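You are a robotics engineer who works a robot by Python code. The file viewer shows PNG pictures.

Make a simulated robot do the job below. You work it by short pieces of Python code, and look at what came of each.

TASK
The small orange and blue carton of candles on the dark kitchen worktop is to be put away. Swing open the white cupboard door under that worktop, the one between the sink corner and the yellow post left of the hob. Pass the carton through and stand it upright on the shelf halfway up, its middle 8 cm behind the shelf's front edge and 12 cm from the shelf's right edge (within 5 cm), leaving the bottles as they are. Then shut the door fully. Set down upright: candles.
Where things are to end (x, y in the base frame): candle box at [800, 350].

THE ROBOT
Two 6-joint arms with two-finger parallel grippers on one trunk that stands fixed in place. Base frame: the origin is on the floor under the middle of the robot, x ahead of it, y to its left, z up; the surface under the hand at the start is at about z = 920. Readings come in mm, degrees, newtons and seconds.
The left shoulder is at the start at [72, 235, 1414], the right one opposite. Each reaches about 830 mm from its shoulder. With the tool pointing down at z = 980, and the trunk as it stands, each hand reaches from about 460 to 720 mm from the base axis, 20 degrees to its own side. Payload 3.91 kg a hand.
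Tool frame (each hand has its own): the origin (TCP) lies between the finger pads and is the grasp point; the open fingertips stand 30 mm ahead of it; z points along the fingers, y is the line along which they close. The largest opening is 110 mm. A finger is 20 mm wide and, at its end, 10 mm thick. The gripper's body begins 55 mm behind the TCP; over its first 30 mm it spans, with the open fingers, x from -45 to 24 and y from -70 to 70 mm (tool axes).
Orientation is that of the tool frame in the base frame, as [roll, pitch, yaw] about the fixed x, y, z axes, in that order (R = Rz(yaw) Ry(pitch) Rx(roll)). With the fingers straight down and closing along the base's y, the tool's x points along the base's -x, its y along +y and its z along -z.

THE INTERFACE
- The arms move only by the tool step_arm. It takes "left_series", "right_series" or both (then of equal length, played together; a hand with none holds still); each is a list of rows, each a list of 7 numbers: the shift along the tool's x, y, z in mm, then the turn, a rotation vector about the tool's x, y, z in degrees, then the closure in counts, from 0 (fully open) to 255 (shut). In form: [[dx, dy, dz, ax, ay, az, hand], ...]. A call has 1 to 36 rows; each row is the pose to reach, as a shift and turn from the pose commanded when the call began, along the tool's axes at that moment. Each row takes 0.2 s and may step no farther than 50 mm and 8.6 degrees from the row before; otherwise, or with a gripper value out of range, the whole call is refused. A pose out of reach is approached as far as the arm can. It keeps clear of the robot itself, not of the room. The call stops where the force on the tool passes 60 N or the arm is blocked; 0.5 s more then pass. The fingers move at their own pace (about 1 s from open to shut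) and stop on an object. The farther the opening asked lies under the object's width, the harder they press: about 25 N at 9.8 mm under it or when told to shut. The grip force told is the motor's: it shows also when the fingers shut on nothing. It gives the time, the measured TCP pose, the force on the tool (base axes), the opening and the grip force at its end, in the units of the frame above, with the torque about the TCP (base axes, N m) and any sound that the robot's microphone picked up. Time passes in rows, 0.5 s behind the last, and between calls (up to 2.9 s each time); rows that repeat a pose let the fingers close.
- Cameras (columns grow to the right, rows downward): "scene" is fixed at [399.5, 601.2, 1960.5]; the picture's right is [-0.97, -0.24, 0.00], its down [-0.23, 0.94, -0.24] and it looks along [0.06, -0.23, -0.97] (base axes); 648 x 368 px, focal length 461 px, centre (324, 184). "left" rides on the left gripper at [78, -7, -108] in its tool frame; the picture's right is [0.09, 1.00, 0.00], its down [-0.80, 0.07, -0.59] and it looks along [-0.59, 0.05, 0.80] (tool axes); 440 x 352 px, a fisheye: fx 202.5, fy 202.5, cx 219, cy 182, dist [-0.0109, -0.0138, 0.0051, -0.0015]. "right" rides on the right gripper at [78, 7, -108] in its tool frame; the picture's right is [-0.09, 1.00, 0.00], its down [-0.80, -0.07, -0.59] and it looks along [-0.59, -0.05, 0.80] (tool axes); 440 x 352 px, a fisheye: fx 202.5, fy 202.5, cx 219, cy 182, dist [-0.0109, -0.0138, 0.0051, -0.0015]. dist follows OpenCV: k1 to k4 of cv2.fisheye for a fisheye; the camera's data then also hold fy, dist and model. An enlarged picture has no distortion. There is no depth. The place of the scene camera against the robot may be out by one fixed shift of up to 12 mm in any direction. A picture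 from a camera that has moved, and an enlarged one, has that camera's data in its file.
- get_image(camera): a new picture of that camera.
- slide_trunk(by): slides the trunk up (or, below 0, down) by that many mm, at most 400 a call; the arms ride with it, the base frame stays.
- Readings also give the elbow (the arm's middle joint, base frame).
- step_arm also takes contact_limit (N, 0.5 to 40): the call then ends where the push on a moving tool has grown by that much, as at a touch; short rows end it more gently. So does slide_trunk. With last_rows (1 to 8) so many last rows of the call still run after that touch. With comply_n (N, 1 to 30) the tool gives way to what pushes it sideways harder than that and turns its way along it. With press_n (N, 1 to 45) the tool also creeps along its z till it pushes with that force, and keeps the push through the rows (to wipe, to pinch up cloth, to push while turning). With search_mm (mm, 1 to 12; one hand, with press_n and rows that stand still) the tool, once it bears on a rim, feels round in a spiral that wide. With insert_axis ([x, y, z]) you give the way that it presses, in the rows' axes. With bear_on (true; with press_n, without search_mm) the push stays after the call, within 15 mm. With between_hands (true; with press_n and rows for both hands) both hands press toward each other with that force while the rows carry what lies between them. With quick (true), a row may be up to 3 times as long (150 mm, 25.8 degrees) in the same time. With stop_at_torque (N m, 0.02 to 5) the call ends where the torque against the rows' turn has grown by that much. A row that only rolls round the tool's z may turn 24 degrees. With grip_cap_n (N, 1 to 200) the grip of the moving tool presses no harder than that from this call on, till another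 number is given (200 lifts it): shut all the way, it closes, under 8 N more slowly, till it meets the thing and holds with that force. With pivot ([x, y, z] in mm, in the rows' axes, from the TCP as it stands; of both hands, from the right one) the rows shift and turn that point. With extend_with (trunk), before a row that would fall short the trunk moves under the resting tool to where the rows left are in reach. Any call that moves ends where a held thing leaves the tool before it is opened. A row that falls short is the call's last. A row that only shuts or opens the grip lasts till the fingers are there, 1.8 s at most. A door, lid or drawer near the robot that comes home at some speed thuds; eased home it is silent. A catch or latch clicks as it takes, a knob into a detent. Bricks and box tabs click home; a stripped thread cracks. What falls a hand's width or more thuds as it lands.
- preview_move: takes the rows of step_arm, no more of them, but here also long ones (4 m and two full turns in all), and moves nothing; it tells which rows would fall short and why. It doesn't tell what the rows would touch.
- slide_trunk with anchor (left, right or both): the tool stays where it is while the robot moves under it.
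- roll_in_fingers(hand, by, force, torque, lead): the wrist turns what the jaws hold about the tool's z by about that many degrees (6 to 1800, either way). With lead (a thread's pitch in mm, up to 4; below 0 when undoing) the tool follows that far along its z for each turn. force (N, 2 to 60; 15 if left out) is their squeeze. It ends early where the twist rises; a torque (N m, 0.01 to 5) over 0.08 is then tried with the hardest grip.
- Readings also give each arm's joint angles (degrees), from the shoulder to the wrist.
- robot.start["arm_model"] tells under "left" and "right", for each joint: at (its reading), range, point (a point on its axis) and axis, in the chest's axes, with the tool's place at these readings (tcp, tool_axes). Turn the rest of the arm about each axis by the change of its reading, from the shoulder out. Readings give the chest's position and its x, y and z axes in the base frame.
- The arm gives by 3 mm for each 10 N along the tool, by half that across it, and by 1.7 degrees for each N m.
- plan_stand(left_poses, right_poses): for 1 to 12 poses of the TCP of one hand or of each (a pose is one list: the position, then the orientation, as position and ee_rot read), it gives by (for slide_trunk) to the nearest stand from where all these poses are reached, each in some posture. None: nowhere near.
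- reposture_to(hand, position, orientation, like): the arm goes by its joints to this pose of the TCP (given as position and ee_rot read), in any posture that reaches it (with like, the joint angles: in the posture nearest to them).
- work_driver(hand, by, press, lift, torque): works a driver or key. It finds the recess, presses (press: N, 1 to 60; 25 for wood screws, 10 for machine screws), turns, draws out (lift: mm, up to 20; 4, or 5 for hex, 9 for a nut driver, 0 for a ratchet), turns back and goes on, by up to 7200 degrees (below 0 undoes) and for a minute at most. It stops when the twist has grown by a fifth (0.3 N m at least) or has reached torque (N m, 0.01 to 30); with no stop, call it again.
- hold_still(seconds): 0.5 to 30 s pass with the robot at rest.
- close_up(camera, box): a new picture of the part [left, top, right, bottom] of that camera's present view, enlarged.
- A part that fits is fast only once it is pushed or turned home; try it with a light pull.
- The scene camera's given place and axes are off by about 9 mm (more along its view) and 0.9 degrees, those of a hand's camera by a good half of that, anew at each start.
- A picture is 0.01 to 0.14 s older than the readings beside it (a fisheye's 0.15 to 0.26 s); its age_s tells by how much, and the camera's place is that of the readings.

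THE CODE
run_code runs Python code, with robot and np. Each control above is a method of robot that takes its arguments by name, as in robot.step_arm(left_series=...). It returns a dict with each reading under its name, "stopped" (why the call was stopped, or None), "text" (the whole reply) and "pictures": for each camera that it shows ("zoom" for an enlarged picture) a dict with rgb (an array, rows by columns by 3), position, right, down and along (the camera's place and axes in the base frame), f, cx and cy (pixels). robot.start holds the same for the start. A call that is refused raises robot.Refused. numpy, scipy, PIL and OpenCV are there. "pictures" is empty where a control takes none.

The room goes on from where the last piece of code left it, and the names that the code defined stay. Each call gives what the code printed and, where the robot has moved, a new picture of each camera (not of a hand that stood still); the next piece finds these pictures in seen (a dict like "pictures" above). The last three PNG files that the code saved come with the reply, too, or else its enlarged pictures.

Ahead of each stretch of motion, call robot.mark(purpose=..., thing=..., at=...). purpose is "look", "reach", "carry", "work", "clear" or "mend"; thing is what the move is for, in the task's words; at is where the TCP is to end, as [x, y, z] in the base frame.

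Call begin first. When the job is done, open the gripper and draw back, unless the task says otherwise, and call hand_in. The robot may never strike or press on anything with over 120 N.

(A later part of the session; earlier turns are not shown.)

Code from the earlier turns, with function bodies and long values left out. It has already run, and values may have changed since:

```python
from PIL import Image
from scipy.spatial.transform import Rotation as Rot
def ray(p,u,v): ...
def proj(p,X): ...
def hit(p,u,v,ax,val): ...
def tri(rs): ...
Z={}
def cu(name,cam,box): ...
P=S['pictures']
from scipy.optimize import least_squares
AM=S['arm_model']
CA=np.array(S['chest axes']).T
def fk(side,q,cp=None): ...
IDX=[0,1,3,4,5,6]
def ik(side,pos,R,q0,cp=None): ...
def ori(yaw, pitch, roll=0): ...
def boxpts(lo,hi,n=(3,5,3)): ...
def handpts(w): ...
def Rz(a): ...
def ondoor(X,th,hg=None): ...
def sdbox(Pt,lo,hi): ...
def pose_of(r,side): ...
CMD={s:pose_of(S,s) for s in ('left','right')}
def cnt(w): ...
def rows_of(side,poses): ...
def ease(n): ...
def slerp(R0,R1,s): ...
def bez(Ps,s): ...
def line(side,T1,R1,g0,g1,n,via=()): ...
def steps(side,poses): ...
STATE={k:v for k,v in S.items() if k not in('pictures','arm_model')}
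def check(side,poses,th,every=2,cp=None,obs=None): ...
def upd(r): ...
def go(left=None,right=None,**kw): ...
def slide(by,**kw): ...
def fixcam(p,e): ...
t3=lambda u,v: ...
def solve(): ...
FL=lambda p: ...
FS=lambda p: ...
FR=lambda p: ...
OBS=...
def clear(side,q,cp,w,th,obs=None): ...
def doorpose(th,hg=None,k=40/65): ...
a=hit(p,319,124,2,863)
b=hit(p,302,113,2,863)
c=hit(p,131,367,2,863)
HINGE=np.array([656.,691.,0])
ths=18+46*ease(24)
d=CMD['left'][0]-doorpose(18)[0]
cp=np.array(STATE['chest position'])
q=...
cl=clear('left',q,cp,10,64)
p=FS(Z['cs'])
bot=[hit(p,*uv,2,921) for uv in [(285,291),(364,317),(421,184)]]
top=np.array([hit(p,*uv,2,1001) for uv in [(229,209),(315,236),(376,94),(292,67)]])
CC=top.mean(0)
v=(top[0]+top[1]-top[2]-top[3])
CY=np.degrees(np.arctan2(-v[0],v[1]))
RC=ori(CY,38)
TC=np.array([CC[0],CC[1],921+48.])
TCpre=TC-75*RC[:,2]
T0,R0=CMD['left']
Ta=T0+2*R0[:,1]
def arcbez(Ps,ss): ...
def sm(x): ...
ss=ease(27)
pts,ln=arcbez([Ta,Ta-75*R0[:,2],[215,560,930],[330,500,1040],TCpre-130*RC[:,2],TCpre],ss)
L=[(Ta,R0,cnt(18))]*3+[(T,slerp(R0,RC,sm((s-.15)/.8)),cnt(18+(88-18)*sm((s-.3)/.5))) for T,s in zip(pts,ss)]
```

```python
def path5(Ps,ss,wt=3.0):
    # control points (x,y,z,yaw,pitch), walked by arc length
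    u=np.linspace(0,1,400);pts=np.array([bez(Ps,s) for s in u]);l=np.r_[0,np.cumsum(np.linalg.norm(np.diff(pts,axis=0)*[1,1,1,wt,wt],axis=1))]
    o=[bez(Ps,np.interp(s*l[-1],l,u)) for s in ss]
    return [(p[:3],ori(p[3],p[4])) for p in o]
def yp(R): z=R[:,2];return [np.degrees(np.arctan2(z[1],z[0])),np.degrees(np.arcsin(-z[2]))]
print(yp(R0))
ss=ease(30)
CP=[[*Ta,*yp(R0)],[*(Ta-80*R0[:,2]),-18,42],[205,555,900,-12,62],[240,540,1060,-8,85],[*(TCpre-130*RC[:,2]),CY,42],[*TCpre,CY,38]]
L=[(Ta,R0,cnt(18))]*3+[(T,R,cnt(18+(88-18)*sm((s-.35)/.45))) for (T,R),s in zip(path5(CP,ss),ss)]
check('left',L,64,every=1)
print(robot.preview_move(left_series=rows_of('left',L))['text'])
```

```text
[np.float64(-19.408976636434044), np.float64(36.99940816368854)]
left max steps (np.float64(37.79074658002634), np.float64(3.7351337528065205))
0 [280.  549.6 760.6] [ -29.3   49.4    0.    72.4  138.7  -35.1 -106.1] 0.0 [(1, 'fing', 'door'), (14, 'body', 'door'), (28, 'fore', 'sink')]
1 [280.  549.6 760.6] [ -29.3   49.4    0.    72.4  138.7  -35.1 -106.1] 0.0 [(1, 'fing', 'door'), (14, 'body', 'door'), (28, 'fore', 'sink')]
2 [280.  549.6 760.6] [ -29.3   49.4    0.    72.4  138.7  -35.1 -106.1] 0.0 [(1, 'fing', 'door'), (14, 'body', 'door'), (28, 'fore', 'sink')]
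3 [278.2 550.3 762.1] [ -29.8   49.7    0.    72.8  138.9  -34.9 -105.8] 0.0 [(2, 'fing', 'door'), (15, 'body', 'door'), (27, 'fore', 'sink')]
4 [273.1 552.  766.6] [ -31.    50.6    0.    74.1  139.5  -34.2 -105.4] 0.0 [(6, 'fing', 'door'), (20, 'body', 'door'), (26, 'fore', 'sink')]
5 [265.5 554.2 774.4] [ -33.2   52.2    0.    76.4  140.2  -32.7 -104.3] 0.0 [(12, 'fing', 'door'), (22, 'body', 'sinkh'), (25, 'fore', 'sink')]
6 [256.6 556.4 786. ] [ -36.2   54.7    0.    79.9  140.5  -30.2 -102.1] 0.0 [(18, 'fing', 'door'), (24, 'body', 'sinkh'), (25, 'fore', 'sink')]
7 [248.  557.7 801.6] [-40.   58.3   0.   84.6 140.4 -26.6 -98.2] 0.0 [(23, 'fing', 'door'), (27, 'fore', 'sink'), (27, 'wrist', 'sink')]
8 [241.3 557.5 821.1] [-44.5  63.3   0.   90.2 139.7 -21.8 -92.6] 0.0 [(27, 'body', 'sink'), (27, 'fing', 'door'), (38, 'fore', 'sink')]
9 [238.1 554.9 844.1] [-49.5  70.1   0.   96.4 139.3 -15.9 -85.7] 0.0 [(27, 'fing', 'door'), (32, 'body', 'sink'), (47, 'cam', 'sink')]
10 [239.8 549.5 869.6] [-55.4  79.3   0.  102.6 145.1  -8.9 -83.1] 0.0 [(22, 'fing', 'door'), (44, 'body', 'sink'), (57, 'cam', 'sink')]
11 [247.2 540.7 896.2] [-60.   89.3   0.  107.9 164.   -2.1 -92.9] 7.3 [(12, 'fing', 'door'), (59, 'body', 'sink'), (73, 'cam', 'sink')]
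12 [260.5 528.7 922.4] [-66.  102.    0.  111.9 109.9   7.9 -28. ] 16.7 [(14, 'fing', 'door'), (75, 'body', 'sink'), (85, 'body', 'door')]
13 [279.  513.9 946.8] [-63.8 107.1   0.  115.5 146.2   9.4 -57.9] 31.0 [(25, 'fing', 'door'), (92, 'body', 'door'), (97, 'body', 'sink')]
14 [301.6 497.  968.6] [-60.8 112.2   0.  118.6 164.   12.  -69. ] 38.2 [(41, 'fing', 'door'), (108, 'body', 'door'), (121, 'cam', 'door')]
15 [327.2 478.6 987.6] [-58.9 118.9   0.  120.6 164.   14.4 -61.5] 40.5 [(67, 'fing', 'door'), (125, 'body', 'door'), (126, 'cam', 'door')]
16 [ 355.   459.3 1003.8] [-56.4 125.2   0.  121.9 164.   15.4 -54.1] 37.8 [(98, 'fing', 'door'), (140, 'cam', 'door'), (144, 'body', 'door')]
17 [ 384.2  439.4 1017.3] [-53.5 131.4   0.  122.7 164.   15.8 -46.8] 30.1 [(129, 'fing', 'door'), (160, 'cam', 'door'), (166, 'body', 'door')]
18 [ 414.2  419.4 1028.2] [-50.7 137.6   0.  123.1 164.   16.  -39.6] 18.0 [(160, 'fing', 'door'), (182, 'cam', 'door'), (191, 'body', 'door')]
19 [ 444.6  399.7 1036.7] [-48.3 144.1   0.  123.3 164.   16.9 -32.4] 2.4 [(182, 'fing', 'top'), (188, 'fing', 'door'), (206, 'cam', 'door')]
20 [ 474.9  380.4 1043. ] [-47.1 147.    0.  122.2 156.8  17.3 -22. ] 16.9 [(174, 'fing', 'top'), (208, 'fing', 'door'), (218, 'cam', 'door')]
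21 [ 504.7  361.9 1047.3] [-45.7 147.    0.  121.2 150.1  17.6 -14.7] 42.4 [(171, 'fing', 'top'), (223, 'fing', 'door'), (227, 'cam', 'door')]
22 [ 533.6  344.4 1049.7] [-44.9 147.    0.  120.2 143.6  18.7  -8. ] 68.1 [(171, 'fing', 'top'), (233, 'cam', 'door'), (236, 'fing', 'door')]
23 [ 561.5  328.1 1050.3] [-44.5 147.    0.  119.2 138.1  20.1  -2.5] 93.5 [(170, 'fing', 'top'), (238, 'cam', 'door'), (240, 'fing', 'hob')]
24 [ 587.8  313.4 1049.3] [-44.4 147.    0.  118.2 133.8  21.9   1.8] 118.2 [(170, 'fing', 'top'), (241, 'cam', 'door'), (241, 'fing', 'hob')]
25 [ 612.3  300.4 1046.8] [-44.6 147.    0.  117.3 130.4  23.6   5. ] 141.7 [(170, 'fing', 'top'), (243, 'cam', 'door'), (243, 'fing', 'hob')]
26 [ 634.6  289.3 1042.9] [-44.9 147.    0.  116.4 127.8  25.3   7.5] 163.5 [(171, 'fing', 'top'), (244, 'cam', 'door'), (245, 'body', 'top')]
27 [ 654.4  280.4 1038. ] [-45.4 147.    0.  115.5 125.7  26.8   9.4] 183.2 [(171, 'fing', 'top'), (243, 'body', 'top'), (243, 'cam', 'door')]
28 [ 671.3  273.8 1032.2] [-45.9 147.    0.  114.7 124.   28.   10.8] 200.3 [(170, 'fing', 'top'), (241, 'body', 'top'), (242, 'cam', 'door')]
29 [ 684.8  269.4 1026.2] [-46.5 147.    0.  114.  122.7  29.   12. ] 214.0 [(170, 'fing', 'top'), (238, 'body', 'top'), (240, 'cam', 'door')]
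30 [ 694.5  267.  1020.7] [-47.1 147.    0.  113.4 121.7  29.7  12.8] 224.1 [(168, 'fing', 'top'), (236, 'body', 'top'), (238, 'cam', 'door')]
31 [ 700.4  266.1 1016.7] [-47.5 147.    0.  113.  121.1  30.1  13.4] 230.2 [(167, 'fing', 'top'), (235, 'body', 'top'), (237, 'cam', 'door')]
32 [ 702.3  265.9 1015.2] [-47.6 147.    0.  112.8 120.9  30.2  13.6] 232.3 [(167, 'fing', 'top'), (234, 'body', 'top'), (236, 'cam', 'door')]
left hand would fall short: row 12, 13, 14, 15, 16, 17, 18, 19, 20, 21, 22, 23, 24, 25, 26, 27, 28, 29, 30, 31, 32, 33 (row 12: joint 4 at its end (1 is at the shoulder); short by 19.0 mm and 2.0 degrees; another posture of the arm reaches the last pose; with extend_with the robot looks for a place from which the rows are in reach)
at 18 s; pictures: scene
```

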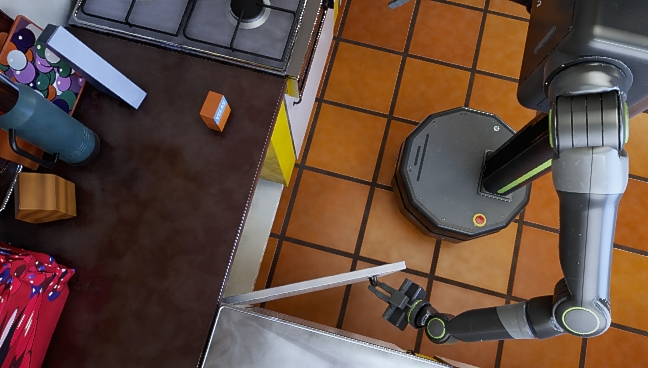

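```python
from scipy.special import comb
def fkv(side,Q,cp):
    m=AM[side];n=len(Q);R=np.tile(np.eye(3),(n,1,1));t=np.zeros((n,3));pts=[]
    for i in range(7):
        p=np.array(m['point'][i]);a=np.array(m['axis'][i]);pts.append(R@p+t)
        if np.linalg.norm(a)>0:
            Ri=Rot.from_rotvec(np.radians(Q[:,i]-m['at'][i])[:,None]*a/np.linalg.norm(a)).as_matrix()
            t=np.einsum('nij,nj->ni',R,p-Ri@p)+t;R=R@Ri
    return (R@np.array(m['tcp'])+t)@CA.T+cp,CA@R@np.array(m['tool_axes']).T,np.stack(pts,1)@CA.T+cp
def dists(Q,cp,w,th,boxes):
    T,R,J=fkv('left',Q,cp);hp=np.concatenate(list(handpts(w).values()))
    A=np.einsum('nij,kj->nki',R,hp)+T[:,None];s=np.linspace(0,1,6)[None,:,None]
    B=np.concatenate([J[:,5:6]+(J[:,6:7]-J[:,5:6])*s,J[:,3:4]+(J[:,5:6]-J[:,3:4])*s,J[:,1:2]+(J[:,3:4]-J[:,1:2])*s],1)
    Pt=np.concatenate([A,B],1);rad=np.r_[np.zeros(A.shape[1]),[45]*12,[62]*6];F=Pt.reshape(-1,3)
    dd=(sdbox((F-HINGE)@Rz(th).T+HINGE,[654,230,185],[671,690,863]).reshape(len(Q),-1)-rad).min(1)
    do=np.min([(sdbox(F,*b).reshape(len(Q),-1)-rad).min(1) for b in boxes],0)
    return T,R,dd,do
def jopt(qa,qa2,qb2,qb,cp,th,w,need_d,need_o,init,N=50):
    K=len(init)+4;u=np.linspace(0,1,N);Bm=np.stack([comb(K-1,k)*u**k*(1-u)**(K-1-k) for k in range(K)],1)
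    def mk(x):
        mid=np.zeros((len(init),7));mid[:,IDX]=x.reshape(-1,6);return np.vstack([qa,qa2,mid,qb2,qb])
    def res(x):
        Q=Bm@mk(x);T,R,dd,do=dists(Q,cp,w,th,list(OBS.values()))
        return np.r_[np.diff(Q,axis=0).ravel()*.6,np.diff(T,axis=0).ravel()*.25,np.diff(T,2,axis=0).ravel()*1.5,3*np.maximum(0,need_d(T)-dd),3*np.maximum(0,need_o(T)-do),3*np.maximum(0,Q[:,5]+20),3*np.maximum(0,Q[:,1]-68)]
    s=least_squares(res,np.array(init)[:,IDX].ravel(),max_nfev=80);return mk(s.x)
def jwalk(C,ss,cp):
    K=len(C);bm=lambda u:np.stack([comb(K-1,k)*u**k*(1-u)**(K-1-k) for k in range(K)],1)
    u=np.linspace(0,1,400);Q=bm(u)@C;T,R,_=fkv('left',Q,cp)
    l=np.r_[0,np.cumsum(np.sqrt((np.diff(T,axis=0)**2).sum(1)+4*(np.diff(Q,axis=0)**2).sum(1)))]
    T,R,_=fkv('left',bm(np.interp(np.array(ss)*l[-1],l,u))@C,cp)
    return [(t,Rot.from_matrix(r).as_matrix()) for t,r in zip(T,R)]
cp=np.array(STATE['chest position'])
qa,_=ik('left',Ta,R0,STATE['left_joint angles'],cp);qa2,_=ik('left',Ta-45*R0[:,2],R0,qa,cp)
qb,_=ik('left',TCpre,RC,[30,10,0,80,10,-60,0],cp);qb2,_=ik('left',TCpre-50*RC[:,2],RC,qb,cp)
dA=lambda T:np.linalg.norm(T-Ta,axis=1)
C1=jopt(qa,qa2,qb2,qb,cp,64,18,lambda T:np.minimum(32,0.55*dA(T)),lambda T:np.minimum(35,22+0.05*dA(T)),[qa2+[0,10,0,15,-20,0,20],[-25,65,0,110,80,-40,-30],[0,40,0,115,40,-70,0]])
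ss=ease(30)
L=[(Ta,R0,cnt(18))]*3+[(T,R,cnt(18+(88-18)*sm((s-.4)/.45))) for (T,R),s in zip(jwalk(C1,ss,cp),ss)]
check('left',L,64,every=1);print([np.round(yp(R)).tolist() for T,R,g in L[3::3]])
print(robot.preview_move(left_series=rows_of('left',L))['text'])
```

```text
left max steps (np.float64(45.50197596588276), np.float64(10.87976032242558))
0 [280.  549.6 760.6] [ -29.3   49.4    0.    72.4  138.7  -35.1 -106.1] 0.0 [(1, 'fing', 'door'), (14, 'body', 'door'), (28, 'fore', 'sink')]
1 [280.  549.6 760.6] [ -29.3   49.4    0.    72.4  138.7  -35.1 -106.1] 0.0 [(1, 'fing', 'door'), (14, 'body', 'door'), (28, 'fore', 'sink')]
2 [280.  549.6 760.6] [ -29.3   49.4    0.    72.4  138.7  -35.1 -106.1] 0.0 [(1, 'fing', 'door'), (14, 'body', 'door'), (28, 'fore', 'sink')]
3 [278.1 551.2 762.3] [ -29.8   49.7    0.    72.8  139.1  -34.9 -106.2] 0.0 [(3, 'fing', 'door'), (16, 'body', 'door'), (26, 'fore', 'sink')]
4 [275.5 557.7 766.9] [ -30.7   50.9    0.    73.8  138.9  -33.4 -104.8] 0.0 [(11, 'fing', 'door'), (21, 'body', 'door'), (23, 'fore', 'sink')]
5 [274.7 567.2 774.3] [ -31.9   52.8    0.    75.7  137.4  -30.6 -101.6] 0.0 [(19, 'body', 'sinkh'), (20, 'fing', 'door'), (20, 'fore', 'sink')]
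6 [277.3 576.9 785.4] [-33.2  55.3   0.   78.5 134.4 -26.9 -96.7] 0.0 [(18, 'fore', 'sink'), (18, 'wrist', 'sink'), (22, 'body', 'sink')]
7 [284.9 582.8 800.6] [-34.5  58.    0.   82.1 129.8 -22.6 -90.4] 0.0 [(15, 'body', 'sink'), (20, 'fore', 'sink'), (20, 'wrist', 'sink')]
8 [297.4 581.1 819. ] [-35.5  60.8   0.   86.5 124.1 -18.5 -83.4] 0.0 [(13, 'body', 'sink'), (20, 'body', 'door'), (23, 'cam', 'sinkh')]
9 [313.1 569.7 839.1] [-36.1  63.1   0.   91.3 117.5 -15.2 -76.6] 0.0 [(8, 'fing', 'door'), (17, 'body', 'door'), (25, 'body', 'sink')]
10 [329.4 549.1 859.2] [-36.4  64.9   0.   96.3 110.6 -12.9 -70.4] 0.0 [(-8, 'fing', 'door'), (10, 'body', 'door'), (44, 'body', 'sink')]
11 [344.3 520.9 879. ] [-36.2  66.1   0.  101.4 103.4 -11.8 -64.8] 0.0 [(-4, 'fing', 'door'), (17, 'body', 'door'), (51, 'cam', 'door')]
12 [356.3 486.7 898.2] [-35.6  66.8   0.  106.6  95.9 -11.8 -60. ] 0.0 [(36, 'fing', 'door'), (40, 'cam', 'door'), (41, 'body', 'door')]
13 [364.8 448.4 917.2] [-34.6  66.7   0.  112.   88.1 -13.1 -56. ] 0.0 [(28, 'cam', 'door'), (70, 'body', 'door'), (76, 'fing', 'door')]
14 [369.8 407.7 936.1] [-33.   65.9   0.  117.6  79.9 -15.9 -52.7] 0.0 [(39, 'cam', 'door'), (102, 'body', 'door'), (104, 'wrist', 'door')]
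15 [372.  366.5 955.3] [-30.8  64.1   0.  123.6  71.  -20.5 -50.3] 0.0 [(63, 'cam', 'door'), (129, 'wrist', 'door'), (133, 'body', 'door')]
16 [373.3 327.4 975.4] [-27.6  61.    0.  129.9  61.3 -27.4 -49. ] 0.0 [(96, 'cam', 'door'), (159, 'wrist', 'door'), (162, 'body', 'door')]
17 [377.7 294.8 997.3] [-23.   55.9   0.  136.4  50.5 -37.5 -49.2] 0.0 [(136, 'cam', 'door'), (157, 'upper', 'sink'), (174, 'fore', 'sink')]
18 [ 389.   274.9 1021.2] [-16.9  48.7   0.  142.3  39.4 -50.7 -51.1] 0.0 [(150, 'upper', 'sink'), (167, 'fore', 'sink'), (177, 'cam', 'door')]
19 [ 406.4  268.1 1043.9] [ -9.9  40.5   0.  144.   30.8 -62.4 -54.8] 10.8 [(164, 'upper', 'sink'), (181, 'fore', 'sink'), (183, 'upper', 'door')]
20 [ 429.2  264.9 1059.7] [ -1.4  30.3   0.  144.   22.3 -76.4 -56.2] 14.9 [(138, 'upper', 'door'), (154, 'fore', 'door'), (186, 'fing', 'hob')]
21 [ 461.3  252.3 1063.2] [  7.1  19.7   0.  143.1  15.5 -89.9 -53.9] 0.0 [(120, 'upper', 'door'), (137, 'fore', 'door'), (162, 'fing', 'hob')]
22 [ 498.   235.1 1059.9] [ 13.2  14.    0.  136.3  13.5 -92.4 -47.8] 0.0 [(123, 'fing', 'hob'), (129, 'upper', 'door'), (146, 'fore', 'door')]
23 [ 534.2  222.3 1054.4] [ 17.4  11.5   0.  128.8  13.3 -90.4 -39.6] 0.0 [(91, 'fing', 'hob'), (129, 'fing', 'top'), (138, 'upper', 'door')]
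24 [ 568.1  216.7 1047.7] [ 20.6  10.9   0.  121.6  13.7 -86.6 -30.7] 0.0 [(75, 'fing', 'hob'), (103, 'fing', 'top'), (138, 'body', 'hob')]
25 [ 598.7  218.  1040.6] [ 23.2  11.4   0.  114.8  14.3 -82.2 -21.9] 0.0 [(69, 'fing', 'hob'), (83, 'fing', 'top'), (117, 'body', 'hob')]
26 [ 625.3  224.9 1034.2] [ 25.4  12.5   0.  108.7  15.  -78.1 -13.9] 0.0 [(71, 'fing', 'hob'), (74, 'fing', 'top'), (106, 'body', 'hob')]
27 [ 647.7  235.4 1029. ] [ 27.4  13.8   0.  103.3  15.5 -74.8  -7.1] 0.0 [(73, 'fing', 'top'), (76, 'fing', 'hob'), (103, 'fing', 'post')]
28 [ 666.2  247.  1025.5] [ 29.4  15.1   0.   98.7  15.8 -72.5  -1.7] 0.0 [(73, 'fing', 'top'), (84, 'fing', 'hob'), (103, 'fing', 'post')]
29 [ 681.   257.5 1023.1] [ 31.2  16.1   0.   94.7  15.9 -71.2   2. ] 0.0 [(73, 'fing', 'top'), (93, 'fing', 'hob'), (103, 'fing', 'post')]
30 [ 692.7  264.3 1020.7] [ 32.9  16.6   0.   91.4  15.7 -70.6   3.8] 0.0 [(71, 'fing', 'top'), (98, 'fing', 'hob'), (101, 'fing', 'post')]
31 [ 700.1  266.1 1017. ] [ 33.9  16.5   0.   89.   15.4 -69.8   4. ] 0.0 [(68, 'fing', 'top'), (98, 'fing', 'hob'), (98, 'fing', 'post')]
32 [ 702.3  265.9 1015.2] [ 34.1  16.4   0.   88.3  15.3 -69.4   3.8] 0.0 [(66, 'fing', 'top'), (96, 'cam', 'top'), (96, 'fing', 'post')]
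[[-19.0, 37.0], [-13.0, 42.0], [-7.0, 43.0], [-16.0, 37.0], [-30.0, 32.0], [-25.0, 31.0], [-6.0, 32.0], [-10.0, 36.0], [-9.0, 35.0], [-5.0, 37.0]]
left hand would fall short: row 20, 21, 22 (row 20: joint 3 at its end (1 is at the shoulder); short by 26.0 mm and 9.0 degrees; another posture of the arm reaches the last pose; with extend_with the robot looks for a place from which the rows are in reach)
at 18 s; pictures: scene
```

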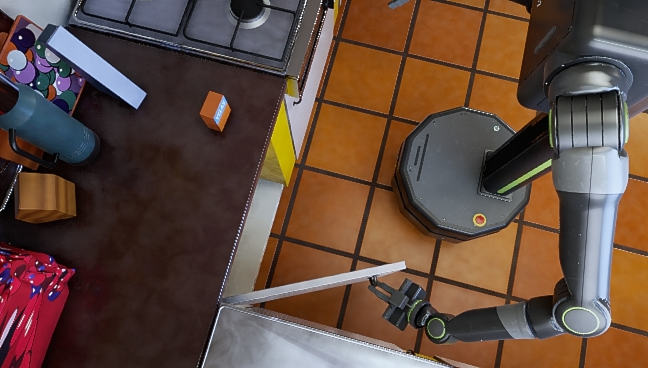

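```python
ss=ease(33)
CP=[[*Ta,*yp(R0)],[*(Ta-85*R0[:,2]),-16,46],[150,540,790,-5,68],[130,340,780,10,70],[420,290,930,0,50],[*(TCpre-120*RC[:,2]),CY,40],[*TCpre,CY,38]]
L=[(Ta,R0,cnt(18))]*3+[(T,R,cnt(18+(88-18)*sm((s-.45)/.4))) for (T,R),s in zip(path5(CP,ss,4),ss)]
check('left',L,64,every=1)
print(robot.preview_move(left_series=rows_of('left',L))['text'])
```

```text
left max steps (np.float64(36.08619159931126), np.float64(4.212111284324956))
0 [280.  549.6 760.6] [ -29.3   49.4    0.    72.4  138.7  -35.1 -106.1] 0.0 [(1, 'fing', 'door'), (14, 'body', 'door'), (28, 'fore', 'sink')]
1 [280.  549.6 760.6] [ -29.3   49.4    0.    72.4  138.7  -35.1 -106.1] 0.0 [(1, 'fing', 'door'), (14, 'body', 'door'), (28, 'fore', 'sink')]
2 [280.  549.6 760.6] [ -29.3   49.4    0.    72.4  138.7  -35.1 -106.1] 0.0 [(1, 'fing', 'door'), (14, 'body', 'door'), (28, 'fore', 'sink')]
3 [278.5 550.2 761.8] [ -29.7   49.6    0.    72.8  138.7  -34.9 -105.6] 0.0 [(2, 'fing', 'door'), (15, 'body', 'door'), (27, 'fore', 'sink')]
4 [274.1 551.5 765.1] [ -30.8   50.4    0.    74.1  138.8  -34.  -104.8] 0.0 [(6, 'fing', 'door'), (18, 'body', 'door'), (27, 'fore', 'sink')]
5 [266.9 553.2 769.9] [ -32.6   51.6    0.    76.   138.6  -32.5 -103.3] 0.0 [(10, 'fing', 'door'), (23, 'body', 'door'), (24, 'body', 'sinkh')]
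6 [257.  554.4 775.5] [ -35.1   53.1    0.    78.8  137.8  -30.1 -100.8] 0.0 [(16, 'fing', 'door'), (23, 'body', 'sinkh'), (29, 'fore', 'sink')]
7 [244.8 553.7 781.2] [-38.2  54.7   0.   82.4 135.7 -26.8 -96.5] 0.0 [(21, 'fing', 'door'), (29, 'body', 'sinkh'), (34, 'fore', 'sink')]
8 [231.4 549.6 786.3] [-41.6  56.3   0.   86.9 130.5 -22.7 -89. ] 0.0 [(24, 'fing', 'door'), (38, 'body', 'sinkh'), (44, 'fore', 'sink')]
9 [218.2 540.3 790.8] [-44.9  57.6   0.   92.2 118.8 -18.2 -74.9] 0.0 [(23, 'fing', 'door'), (44, 'body', 'door'), (52, 'body', 'sinkh')]
10 [207.7 524.8 795.3] [-47.8  58.2   0.   98.4  95.1 -15.2 -49. ] 0.0 [(15, 'fing', 'door'), (40, 'body', 'door'), (71, 'body', 'sink')]
11 [202.7 503.2 800.8] [-49.6  57.8   0.  105.   64.6 -16.8 -16.5] 0.0 [(14, 'fing', 'door'), (38, 'body', 'door'), (80, 'wrist', 'door')]
12 [205.5 477.5 808.6] [-49.8  56.5   0.  111.6  44.5 -22.8   4.9] 0.0 [(10, 'fing', 'door'), (34, 'body', 'door'), (77, 'wrist', 'door')]
13 [216.2 451.1 818.8] [-48.3  54.3   0.  117.7  34.7 -30.9  15.3] 0.0 [(9, 'fing', 'door'), (34, 'body', 'door'), (78, 'wrist', 'door')]
14 [233.1 426.1 831.1] [-45.3  51.4   0.  122.9  30.  -39.3  20. ] 0.0 [(25, 'fing', 'door'), (31, 'body', 'door'), (83, 'wrist', 'door')]
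15 [254.5 403.5 845.1] [-41.2  48.    0.  127.2  27.4 -47.7  22. ] 0.0 [(37, 'body', 'door'), (47, 'fing', 'door'), (91, 'wrist', 'door')]
16 [279.  383.4 860.3] [-36.2  44.4   0.  130.5  25.9 -55.8  22.4] 0.0 [(46, 'body', 'door'), (67, 'fing', 'door'), (102, 'cam', 'door')]
17 [305.6 365.7 876.2] [-30.4  40.7   0.  132.8  24.7 -63.5  21.9] 0.0 [(66, 'body', 'door'), (94, 'fing', 'door'), (113, 'cam', 'door')]
18 [333.7 350.1 892.6] [-24.3  37.    0.  134.2  23.7 -70.4  21. ] 0.0 [(93, 'body', 'door'), (123, 'cam', 'door'), (123, 'fing', 'door')]
19 [362.7 336.5 909.2] [-17.9  33.6   0.  134.5  22.7 -76.3  19.8] 0.0 [(122, 'body', 'door'), (132, 'cam', 'door'), (150, 'fing', 'door')]
20 [392.2 324.7 925.7] [-11.7  30.5   0.  134.   21.7 -81.2  18.5] 0.0 [(147, 'cam', 'door'), (150, 'body', 'door'), (170, 'fore', 'door')]
21 [422.  314.4 942. ] [ -5.7  27.8   0.  132.7  20.7 -84.8  17.1] 0.0 [(158, 'fore', 'door'), (161, 'upper', 'door'), (165, 'cam', 'door')]
22 [451.6 305.6 957.8] [  0.   25.6   0.  130.6  19.7 -87.2  15.8] 0.0 [(135, 'upper', 'door'), (145, 'fore', 'door'), (154, 'fing', 'top')]
23 [480.9 298.  972.8] [  5.3  23.9   0.  127.9  18.9 -88.5  14.5] 0.0 [(116, 'upper', 'door'), (127, 'fing', 'top'), (132, 'fore', 'door')]
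24 [509.6 291.5 986.7] [ 10.1  22.5   0.  124.7  18.2 -88.9  13.3] 0.0 [(104, 'upper', 'door'), (105, 'fing', 'top'), (121, 'fore', 'door')]
25 [537.6 286.  999.3] [ 14.4  21.5   0.  121.1  17.7 -88.4  12.1] 0.0 [(89, 'fing', 'top'), (99, 'upper', 'door'), (116, 'fing', 'hob')]
26 [ 564.5  281.4 1010.3] [ 18.4  20.6   0.  117.1  17.3 -87.2  11. ] 0.0 [(78, 'fing', 'top'), (101, 'upper', 'door'), (110, 'fing', 'hob')]
27 [ 590.1  277.6 1019.3] [ 21.9  19.9   0.  113.   17.  -85.4   9.8] 0.0 [(73, 'fing', 'top'), (106, 'upper', 'door'), (109, 'fing', 'hob')]
28 [ 614.3  274.5 1025.9] [ 25.   19.3   0.  108.7  16.7 -83.3   8.7] 0.0 [(76, 'fing', 'top'), (109, 'fing', 'hob'), (109, 'fing', 'post')]
29 [ 636.5  272.  1029.8] [ 27.7  18.7   0.  104.4  16.5 -80.8   7.6] 0.0 [(80, 'fing', 'top'), (109, 'fing', 'hob'), (110, 'fing', 'post')]
30 [ 656.4  269.9 1030.7] [ 29.9  18.2   0.  100.2  16.2 -78.1   6.6] 0.0 [(81, 'fing', 'top'), (107, 'fing', 'hob'), (111, 'fing', 'post')]
31 [ 673.3  268.4 1028.7] [ 31.6  17.6   0.   96.2  16.  -75.4   5.7] 0.0 [(79, 'fing', 'top'), (105, 'fing', 'hob'), (109, 'fing', 'post')]
32 [ 686.3  267.3 1024.6] [ 32.8  17.1   0.   92.9  15.7 -73.    4.9] 0.0 [(75, 'fing', 'top'), (102, 'fing', 'hob'), (105, 'fing', 'post')]
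33 [ 695.4  266.5 1020. ] [ 33.6  16.7   0.   90.4  15.5 -71.1   4.3] 0.0 [(71, 'fing', 'top'), (99, 'fing', 'hob'), (101, 'fing', 'post')]
34 [ 700.6  266.1 1016.5] [ 34.   16.5   0.   88.8  15.4 -69.8   4. ] 0.0 [(67, 'fing', 'top'), (97, 'fing', 'hob'), (97, 'fing', 'post')]
35 [ 702.3  265.9 1015.2] [ 34.1  16.4   0.   88.3  15.3 -69.4   3.8] 0.0 [(66, 'fing', 'top'), (96, 'cam', 'top'), (96, 'fing', 'post')]
every row is in reach
at 18 s; pictures: scene
```

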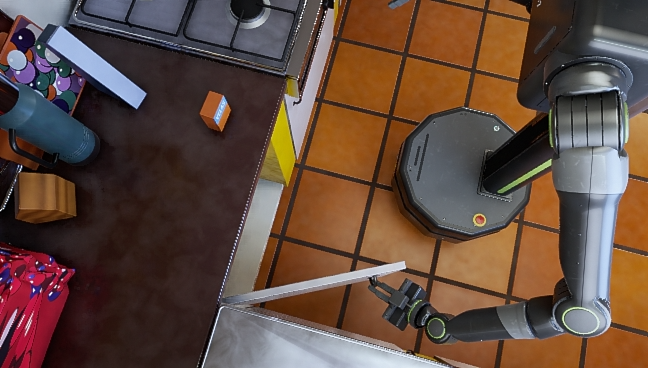

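```python
CP=[[*Ta,*yp(R0)],[*(Ta-85*R0[:,2]),-16,48],[125,545,785,-3,76],[90,330,765,12,76],[420,290,930,0,50],[*(TCpre-120*RC[:,2]),CY,40],[*TCpre,CY,38]]
CP_OUT=CP
SM=0.62
ss=SM*ease(26)
L=[(Ta,R0,cnt(18))]*4+[(T,R,cnt(18+(88-18)*sm((s-.45)/.15))) for (T,R),s in zip(path5(CP,ss,4),ss)]
check('left',L,64,every=1)
t=robot.preview_move(left_series=rows_of('left',L))['text'];print(t)
```

```text
left max steps (np.float64(29.845516403971736), np.float64(4.346059848935647))
0 [280.  549.6 760.6] [ -29.3   49.4    0.    72.4  138.7  -35.1 -106.1] 0.0 [(1, 'fing', 'door'), (14, 'body', 'door'), (28, 'fore', 'sink')]
1 [280.  549.6 760.6] [ -29.3   49.4    0.    72.4  138.7  -35.1 -106.1] 0.0 [(1, 'fing', 'door'), (14, 'body', 'door'), (28, 'fore', 'sink')]
2 [280.  549.6 760.6] [ -29.3   49.4    0.    72.4  138.7  -35.1 -106.1] 0.0 [(1, 'fing', 'door'), (14, 'body', 'door'), (28, 'fore', 'sink')]
3 [280.  549.6 760.6] [ -29.3   49.4    0.    72.4  138.7  -35.1 -106.1] 0.0 [(1, 'fing', 'door'), (14, 'body', 'door'), (28, 'fore', 'sink')]
4 [278.5 550.2 761.8] [ -29.7   49.6    0.    72.9  138.6  -34.8 -105.5] 0.0 [(2, 'fing', 'door'), (15, 'body', 'door'), (27, 'fore', 'sink')]
5 [274.1 551.5 765. ] [ -30.8   50.4    0.    74.2  138.4  -33.9 -104.4] 0.0 [(6, 'fing', 'door'), (18, 'body', 'door'), (27, 'fore', 'sink')]
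6 [266.9 553.2 769.6] [ -32.6   51.6    0.    76.2  137.8  -32.2 -102.5] 0.0 [(10, 'fing', 'door'), (23, 'body', 'door'), (24, 'body', 'sinkh')]
7 [257.1 554.5 774.7] [-35.   53.1   0.   79.  136.3 -29.9 -99.3] 0.0 [(16, 'fing', 'door'), (23, 'body', 'sinkh'), (29, 'fore', 'sink')]
8 [245.1 554.4 779.5] [-37.9  54.8   0.   82.4 133.4 -26.8 -94.4] 0.0 [(22, 'fing', 'door'), (28, 'body', 'sinkh'), (33, 'fore', 'sink')]
9 [231.4 551.7 783.8] [-41.   56.4   0.   86.4 127.8 -23.2 -86.7] 0.0 [(26, 'fing', 'door'), (36, 'body', 'sinkh'), (41, 'fore', 'sink')]
10 [217.1 545.5 787.3] [-44.3  57.7   0.   91.  117.3 -19.6 -73.9] 0.0 [(28, 'fing', 'door'), (47, 'body', 'sinkh'), (48, 'body', 'door')]
11 [203.5 534.6 790.3] [-47.2  58.6   0.   96.1  98.8 -17.  -53.2] 0.0 [(26, 'fing', 'door'), (46, 'body', 'door'), (61, 'body', 'sinkh')]
12 [192.6 518.1 793.6] [-49.6  58.7   0.  101.8  74.  -17.5 -26.2] 0.0 [(27, 'fing', 'door'), (46, 'body', 'door'), (81, 'body', 'sink')]
13 [187.2 496.3 798.3] [-50.8  57.9   0.  107.9  53.1 -21.9  -3.6] 0.0 [(32, 'fing', 'door'), (45, 'body', 'door'), (86, 'wrist', 'door')]
14 [189.6 471.2 805.4] [-50.6  56.1   0.  113.9  40.7 -28.7   9.9] 0.0 [(28, 'fing', 'door'), (41, 'body', 'door'), (85, 'wrist', 'door')]
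15 [199.5 446.2 814.8] [-49.   53.7   0.  119.4  34.  -36.3  17. ] 0.0 [(28, 'fing', 'door'), (43, 'body', 'door'), (86, 'wrist', 'door')]
16 [215.  423.4 825.9] [-46.3  50.8   0.  124.   30.3 -43.8  20.5] 0.0 [(34, 'fing', 'door'), (36, 'body', 'door'), (90, 'wrist', 'door')]
17 [233.7 403.5 837.9] [-42.8  47.8   0.  127.7  28.1 -50.8  22.1] 0.0 [(41, 'body', 'door'), (47, 'fing', 'door'), (96, 'wrist', 'door')]
18 [254.2 386.4 850.4] [-38.8  44.8   0.  130.6  26.6 -57.4  22.7] 0.0 [(49, 'body', 'door'), (64, 'fing', 'door'), (105, 'wrist', 'door')]
19 [275.5 371.8 862.9] [-34.5  41.8   0.  132.8  25.4 -63.3  22.5] 0.0 [(59, 'body', 'door'), (79, 'fing', 'door'), (115, 'cam', 'door')]
20 [296.8 359.2 875.2] [-30.   39.    0.  134.3  24.5 -68.6  22.1] 0.0 [(72, 'body', 'door'), (98, 'fing', 'door'), (123, 'cam', 'door')]
21 [317.5 348.6 887. ] [-25.6  36.4   0.  135.2  23.7 -73.2  21.4] 0.0 [(89, 'body', 'door'), (114, 'fing', 'door'), (130, 'cam', 'door')]
22 [337.2 339.6 898. ] [-21.5  34.2   0.  135.6  23.  -77.   20.6] 0.0 [(107, 'body', 'door'), (125, 'fing', 'door'), (136, 'cam', 'door')]
23 [355.4 332.1 908.1] [-17.6  32.2   0.  135.6  22.3 -80.1  19.8] 0.0 [(124, 'body', 'door'), (134, 'fing', 'door'), (141, 'cam', 'door')]
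24 [371.9 325.9 917. ] [-14.3  30.6   0.  135.3  21.7 -82.5  19.1] 0.0 [(139, 'body', 'door'), (143, 'fing', 'door'), (146, 'cam', 'door')]
25 [386.1 321.  924.7] [-11.4  29.3   0.  134.9  21.2 -84.4  18.5] 0.0 [(151, 'body', 'door'), (152, 'fing', 'door'), (153, 'cam', 'door')]
26 [397.7 317.2 931. ] [ -9.1  28.3   0.  134.4  20.8 -85.6  18. ] 0.0 [(158, 'cam', 'door'), (161, 'body', 'door'), (161, 'fing', 'door')]
27 [406.4 314.5 935.6] [ -7.4  27.6   0.  134.   20.5 -86.5  17.6] 0.0 [(163, 'cam', 'door'), (164, 'fore', 'door'), (168, 'body', 'door')]
28 [411.9 312.8 938.5] [ -6.4  27.2   0.  133.7  20.4 -87.   17.3] 0.0 [(161, 'fore', 'door'), (166, 'cam', 'door'), (166, 'upper', 'door')]
29 [413.8 312.3 939.5] [ -6.   27.1   0.  133.5  20.3 -87.2  17.3] 0.0 [(161, 'fore', 'door'), (164, 'upper', 'door'), (167, 'cam', 'door')]
every row is in reach
at 18 s; pictures: scene
```

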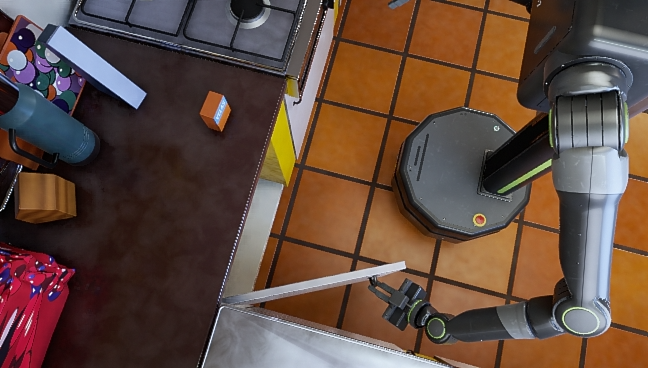

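```python
robot.mark(purpose='clear',thing='white cupboard door handle',at=[float(v) for v in L[-1][0]])
go(left=L)
A3=robot.get_image(camera='left')['pictures']['left']
uv=proj(A3,[800,400,560]);print(uv)
cu('i1','left',[int(uv[0]-85),max(0,int(uv[1]-85)),int(uv[0]+85),max(0,int(uv[1]-85))+170]);cu('s7','scene',[330,220,500,368]);
```

```text
clock: 24.8
left_position: [414.0, 312.9, 942.0]
left_ee_rot: [-179.5, 36.9, -179.5]
left_contact_force: [0.4, -0.7, 1.1]
left_torque: [-0.01, 0.01, -0.05]
left_width: 88.4
left_gripper_force: 0.0
left_joint angles: [-6.5, 26.7, 0.0, 134.9, 20.2, -88.1, 17.6]
left_elbow: [61.6, 388.4, 949.2]
right_position: [419.0, -270.1, 850.4]
right_ee_rot: [180.0, 31.9, 180.0]
right_contact_force: [-0.8, 0.6, 0.5]
right_torque: [-0.01, -0.01, 0.01]
right_width: 109.9
right_gripper_force: 0.1
right_joint angles: [-9.2, 6.9, 0.0, 122.5, 6.8, -81.3, 1.7]
right_elbow: [39.7, -274.4, 914.0]
left joints allow a turn about the tool's z of: [190.0, -150.0]
trunk travel left (down, up): [-757.0, 183.0]
chest position: [2.1, -0.1, 1261.6]
chest axes: [[1.0, 0.0, -0.0019], [0.0, 1.0, -0.0005], [0.0019, 0.0005, 1.0]]
[244.2 104.9]
i1 {'position': array([287.3, 306.2, 980.5]), 'right': array([-0.1,  1. , -0.1]), 'down': array([0.3, 0.1, 1. ]), 'along': array([ 1. ,  0.1, -0.3]), 'f': 336.9, 'cx': 144.8, 'cy': 426.9, 'age_s': 0.206, 'rgb': (440, 440, 3)}
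s7 {'position': array([ 399.5,  601.2, 1960.5]), 'right': array([-1. , -0.2,  0. ]), 'down': array([-0.2,  0.9, -0.2]), 'along': array([ 0.1, -0.2, -1. ]), 'f': 1146.4, 'cx': 97.7, 'cy': -89.5, 'age_s': 0.067, 'rgb': (368, 648, 3)}
at 25 s; pictures: scene, left, i1.png, s7.png
```

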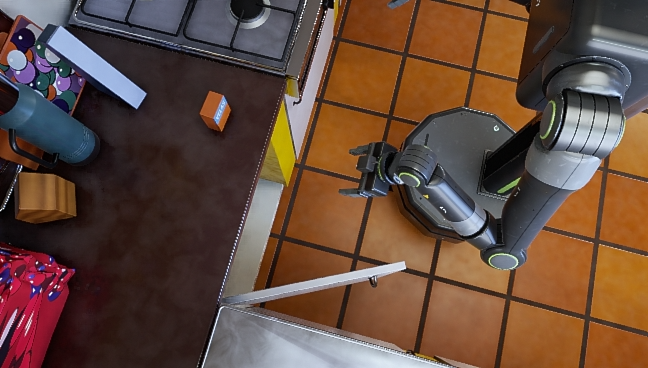

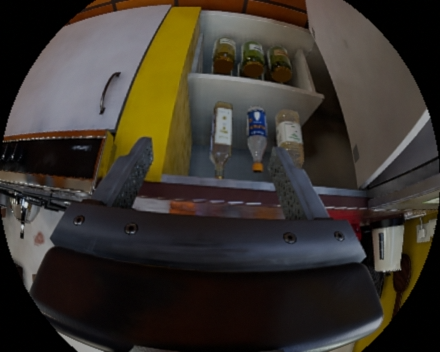

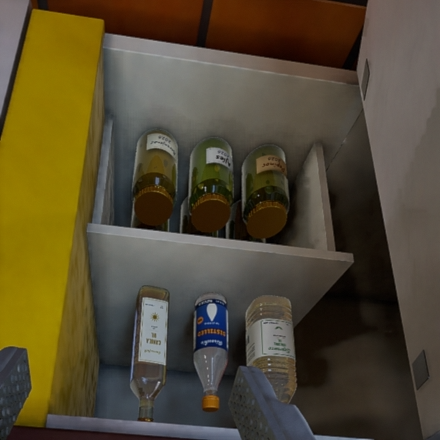

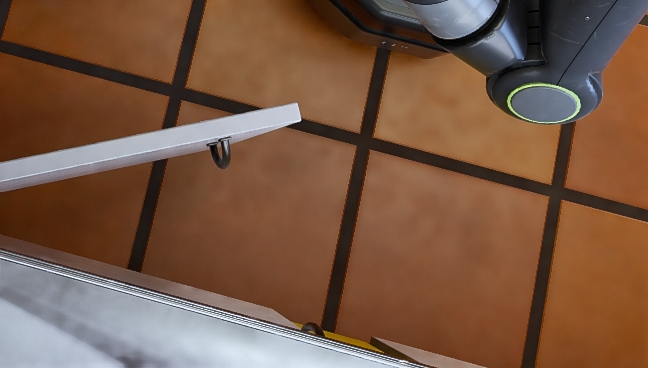

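```python
p=FL(Z['i1'])
print('shelf corners',hit(p,87,233,0,720),hit(p,353,262,0,720))
zs=hit(p,87,233,0,720)[2]
print('bottles',[hit(p,u,v,2,zs) for u,v in [(153,287),(211,293),(270,296)]])
cu('i2','left',[180,65,270,135]);cu('i3','left',[270,65,340,135])
CMD['left']=pose_of(STATE,'left')
robot.mark(purpose='reach',thing='carton of candles',at=[float(v) for v in TC])
L=line('left',TCpre,RC,cnt(88),cnt(88),13,via=[TCpre-85*RC[:,2]])
check('left',L,64)
go(left=L)
A4=robot.get_image(camera='left')['pictures']['left']
cu('c1','left',[135,70,295,220]);cu('c2','scene',[180,80,260,150]);
```

```text
shelf corners [720.  231.8 551.4] [720.  662.9 548.4]
bottles [array([826.2, 346. , 551.4]), array([825.8, 456.3, 551.4]), array([816.9, 567.1, 551.4])]
i2 {'position': array([287.3, 306.2, 980.5]), 'right': array([-0.1,  1. , -0.1]), 'down': array([0.3, 0.1, 1. ]), 'along': array([ 1. ,  0.1, -0.3]), 'f': 852.3, 'cx': 189.4, 'cy': 608.0, 'age_s': 0.206, 'rgb': (440, 440, 3)}
i3 {'position': array([287.3, 306.2, 980.5]), 'right': array([-0.1,  1. , -0.1]), 'down': array([0.3, 0.1, 1. ]), 'along': array([ 1. ,  0.1, -0.3]), 'f': 809.7, 'cx': -212.9, 'cy': 633.3, 'age_s': 0.206, 'rgb': (440, 440, 3)}
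left max steps (np.float64(40.992821017606474), np.float64(1.824240472313083))
1 [441.6 307.8 957.3] [ -0.4  27.    0.  131.8  21.3 -90.1  17.7] 0.0 [(134, 'upper', 'door'), (145, 'fore', 'door'), (165, 'fing', 'top')]
3 [506.2 296.  989.6] [ 11.3  24.3   0.  124.9  20.4 -93.2  15.5] 0.0 [(96, 'upper', 'door'), (110, 'fing', 'top'), (113, 'fore', 'door')]
5 [ 579.8  283.2 1018.2] [ 22.3  21.2   0.  114.1  18.3 -90.9  11.9] 0.0 [(76, 'fing', 'top'), (103, 'upper', 'door'), (114, 'fing', 'hob')]
7 [ 641.4  273.4 1030.3] [ 29.5  18.8   0.  102.8  16.5 -83.9   8.5] 0.0 [(79, 'fing', 'top'), (110, 'fing', 'hob'), (110, 'fing', 'post')]
9 [ 681.5  268.1 1026.1] [ 32.8  17.3   0.   94.1  15.6 -75.8   5.8] 0.0 [(76, 'fing', 'top'), (103, 'fing', 'hob'), (106, 'fing', 'post')]
11 [ 700.1  266.1 1016.9] [ 33.7  16.5   0.   89.4  15.4 -70.4   4.1] 0.0 [(67, 'fing', 'top'), (97, 'fing', 'post'), (98, 'fing', 'hob')]
12 [ 702.3  265.9 1015.2] [ 33.8  16.4   0.   88.7  15.3 -69.6   3.9] 0.0 [(66, 'fing', 'top'), (96, 'cam', 'top'), (96, 'fing', 'post')]
clock: 27.8
left_position: [703.8, 263.7, 1015.2]
left_ee_rot: [179.7, 52.0, 175.0]
left_contact_force: [-0.8, 0.6, -0.8]
left_torque: [-0.02, 0.01, 0.0]
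left_width: 88.4
left_gripper_force: 0.2
left_joint angles: [33.5, 15.7, 0.0, 90.4, 14.4, -70.6, 4.1]
left_elbow: [300.9, 311.4, 995.4]
right_position: [419.0, -270.5, 850.2]
right_ee_rot: [179.9, 31.9, 180.0]
right_contact_force: [-0.7, 0.3, -1.0]
right_torque: [0.01, -0.04, -0.01]
right_width: 109.9
right_gripper_force: 0.1
right_joint angles: [-9.4, 6.9, 0.0, 122.7, 6.8, -81.3, 1.7]
right_elbow: [40.4, -278.4, 916.5]
left joints allow a turn about the tool's z of: [170.0, -160.0]
trunk travel left (down, up): [-757.0, 183.0]
chest position: [3.0, -0.9, 1261.0]
chest axes: [[1.0, 0.0, -0.0033], [0.0, 1.0, -0.0001], [0.0033, 0.0001, 1.0]]
c1 {'position': array([ 570.4,  268.1, 1021.4]), 'right': array([ 0. ,  1. , -0.1]), 'down': array([0. , 0.1, 1. ]), 'along': array([ 1., -0., -0.]), 'f': 463.0, 'cx': 232.4, 'cy': 328.0, 'age_s': 0.222, 'rgb': (440, 440, 3)}
c2 {'position': array([ 399.5,  601.2, 1960.5]), 'right': array([-1. , -0.2,  0. ]), 'down': array([-0.2,  0.9, -0.2]), 'along': array([ 0.1, -0.2, -1. ]), 'f': 2423.8, 'cx': 870.7, 'cy': 546.7, 'age_s': 0.05, 'rgb': (368, 648, 3)}
at 28 s; pictures: scene, left, i3.png, c1.png, c2.png
```

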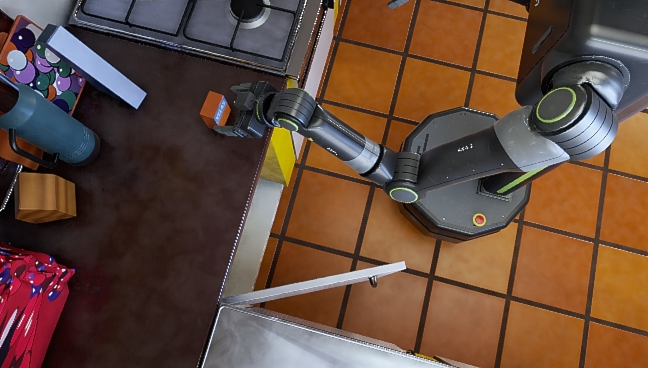

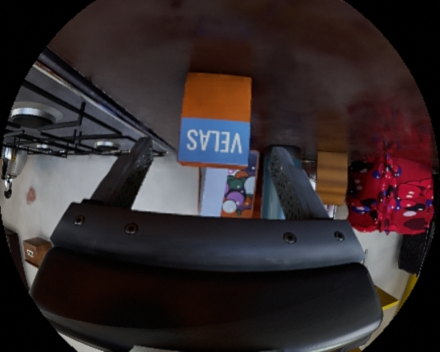

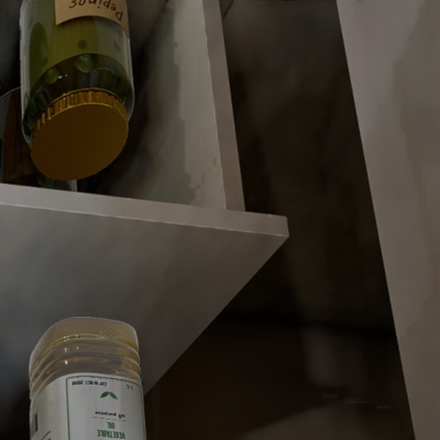

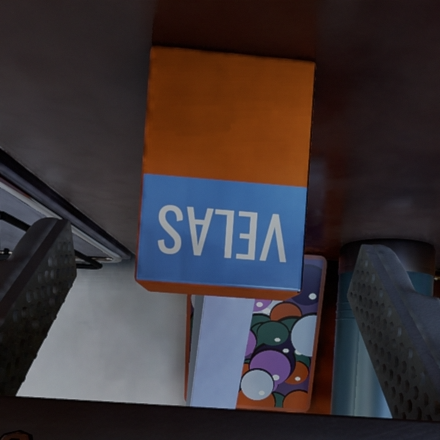

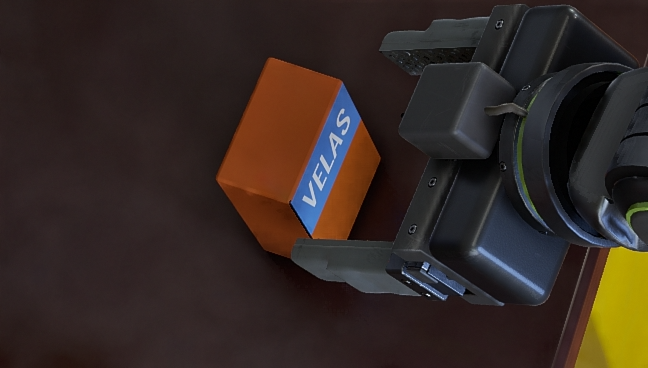

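```python
pl=FL(Z['c1']);ps=FS(Z['cs']);K={}
for n,a,b in [('bfr',(151,46),(421,184)),('bfl',(315,61),(364,317)),('tfr',(136,279),(376,94)),('tfl',(302,290),(315,236)),('tbr',(148,291),(292,67)),('tbl',(288,299),(229,209))]:
    K[n],e=tri([ray(pl,*a),ray(ps,*b)]);print(n,K[n],e)
Image.fromarray(Z['i2']['rgb']).resize((880,880),Image.LANCZOS).save('i2b.png')
```

```text
bfr [740.1 234.4 922.6] [0.6, 0.6]
bfl [745.7 292.9 921.4] [0.5, 0.5]
tfr [ 740.8  234.3 1005.2] [0.2, 0.2]
tfl [ 745.5  292.9 1005. ] [0.1, 0.1]
tbr [ 773.5  232.1 1006.2] [0.4, 0.4]
tbl [ 778.7  291.1 1005.6] [0.0, 0.0]
at 28 s; pictures: i2b.png
```

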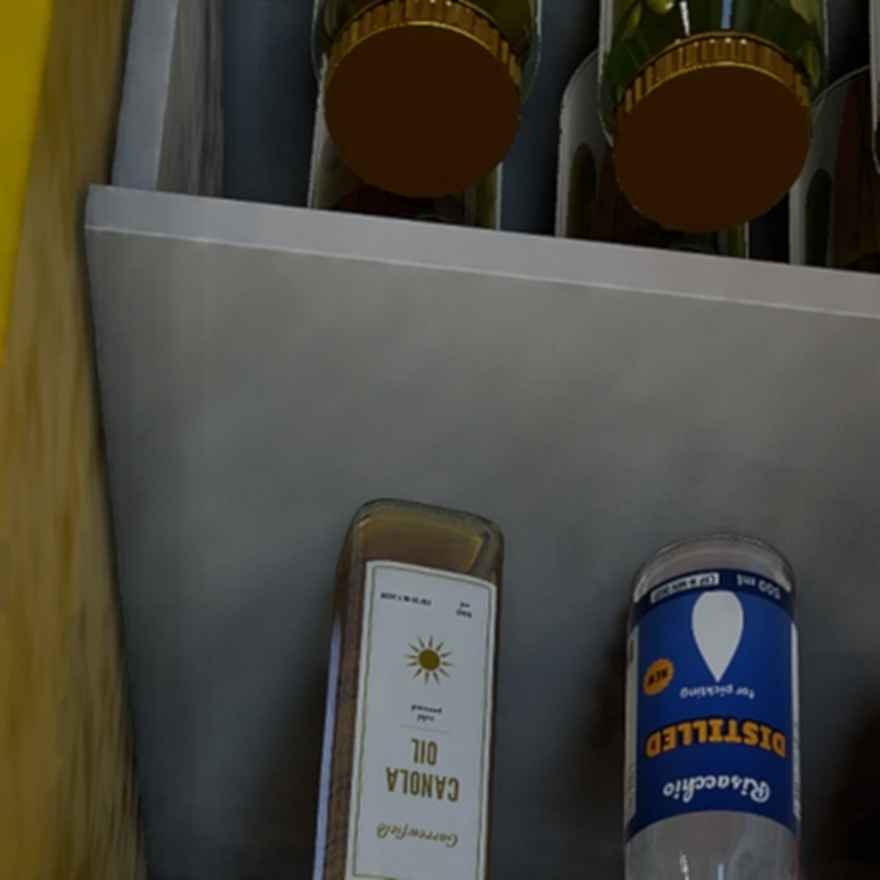

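```python
CC=(K['tfr']+K['tfl']+K['tbr']+K['tbl'])/4;CY=-4.6;RC=ori(CY,38)
TC=np.array([CC[0],CC[1],922+55.])-12*Rz(CY)[:,0];print(TC)
CMD['left']=pose_of(STATE,'left')
robot.mark(purpose='reach',thing='carton of candles',at=[float(v) for v in TC])
L=line('left',TC,RC,cnt(88),cnt(80),8)+[(TC,RC,255)]
check('left',L[:-1],64,every=4)
go(left=L,grip_cap_n=15)
cu('c3','left',[120,60,310,230]);
```

```text
[747.7 263.6 977. ]
left max steps (np.float64(10.679008700149941), np.float64(0.0452986766363636))
3 [725.7 263.6 996.1] [ 35.8  15.4   0.   81.2  14.9 -64.2   2.3] 0.0 [(47, 'fing', 'top'), (66, 'cam', 'top'), (77, 'fing', 'post')]
7 [747.7 263.6 977. ] [ 38.2  14.7   0.   72.9  14.9 -58.4   0.8] 0.0 [(28, 'fing', 'top'), (38, 'cam', 'top'), (58, 'fing', 'post')]
clock: 31.0
left_position: [745.6, 264.4, 975.9]
left_ee_rot: [-179.8, 52.3, 175.5]
left_contact_force: [-0.6, -0.1, 0.2]
left_torque: [0.0, -0.01, 0.0]
left_width: 59.9
left_gripper_force: 15.0
left_joint angles: [37.1, 14.3, 0.0, 75.2, 14.6, -59.0, 1.2]
left_elbow: [315.9, 302.2, 1009.3]
right_position: [419.1, -270.6, 850.3]
right_ee_rot: [179.9, 31.9, 180.0]
right_contact_force: [-0.1, 0.4, 0.5]
right_torque: [0.02, 0.01, 0.0]
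right_width: 109.9
right_gripper_force: 0.0
right_joint angles: [-9.4, 6.9, 0.0, 122.8, 6.8, -81.3, 1.7]
right_elbow: [40.4, -278.4, 916.5]
left joints allow a turn about the tool's z of: [170.0, -170.0]
trunk travel left (down, up): [-757.0, 183.0]
chest position: [3.1, -1.0, 1261.0]
chest axes: [[1.0, -0.0001, -0.0034], [0.0001, 1.0, 0.0], [0.0034, 0.0, 1.0]]
c3 {'position': array([612.2, 269.7, 980.6]), 'right': array([ 0. ,  1. , -0.1]), 'down': array([0. , 0.1, 1. ]), 'along': array([ 1., -0., -0.]), 'f': 367.9, 'cx': 231.2, 'cy': 313.7, 'age_s': 0.198, 'rgb': (440, 440, 3)}
at 31 s; pictures: scene, left, c3.png
```

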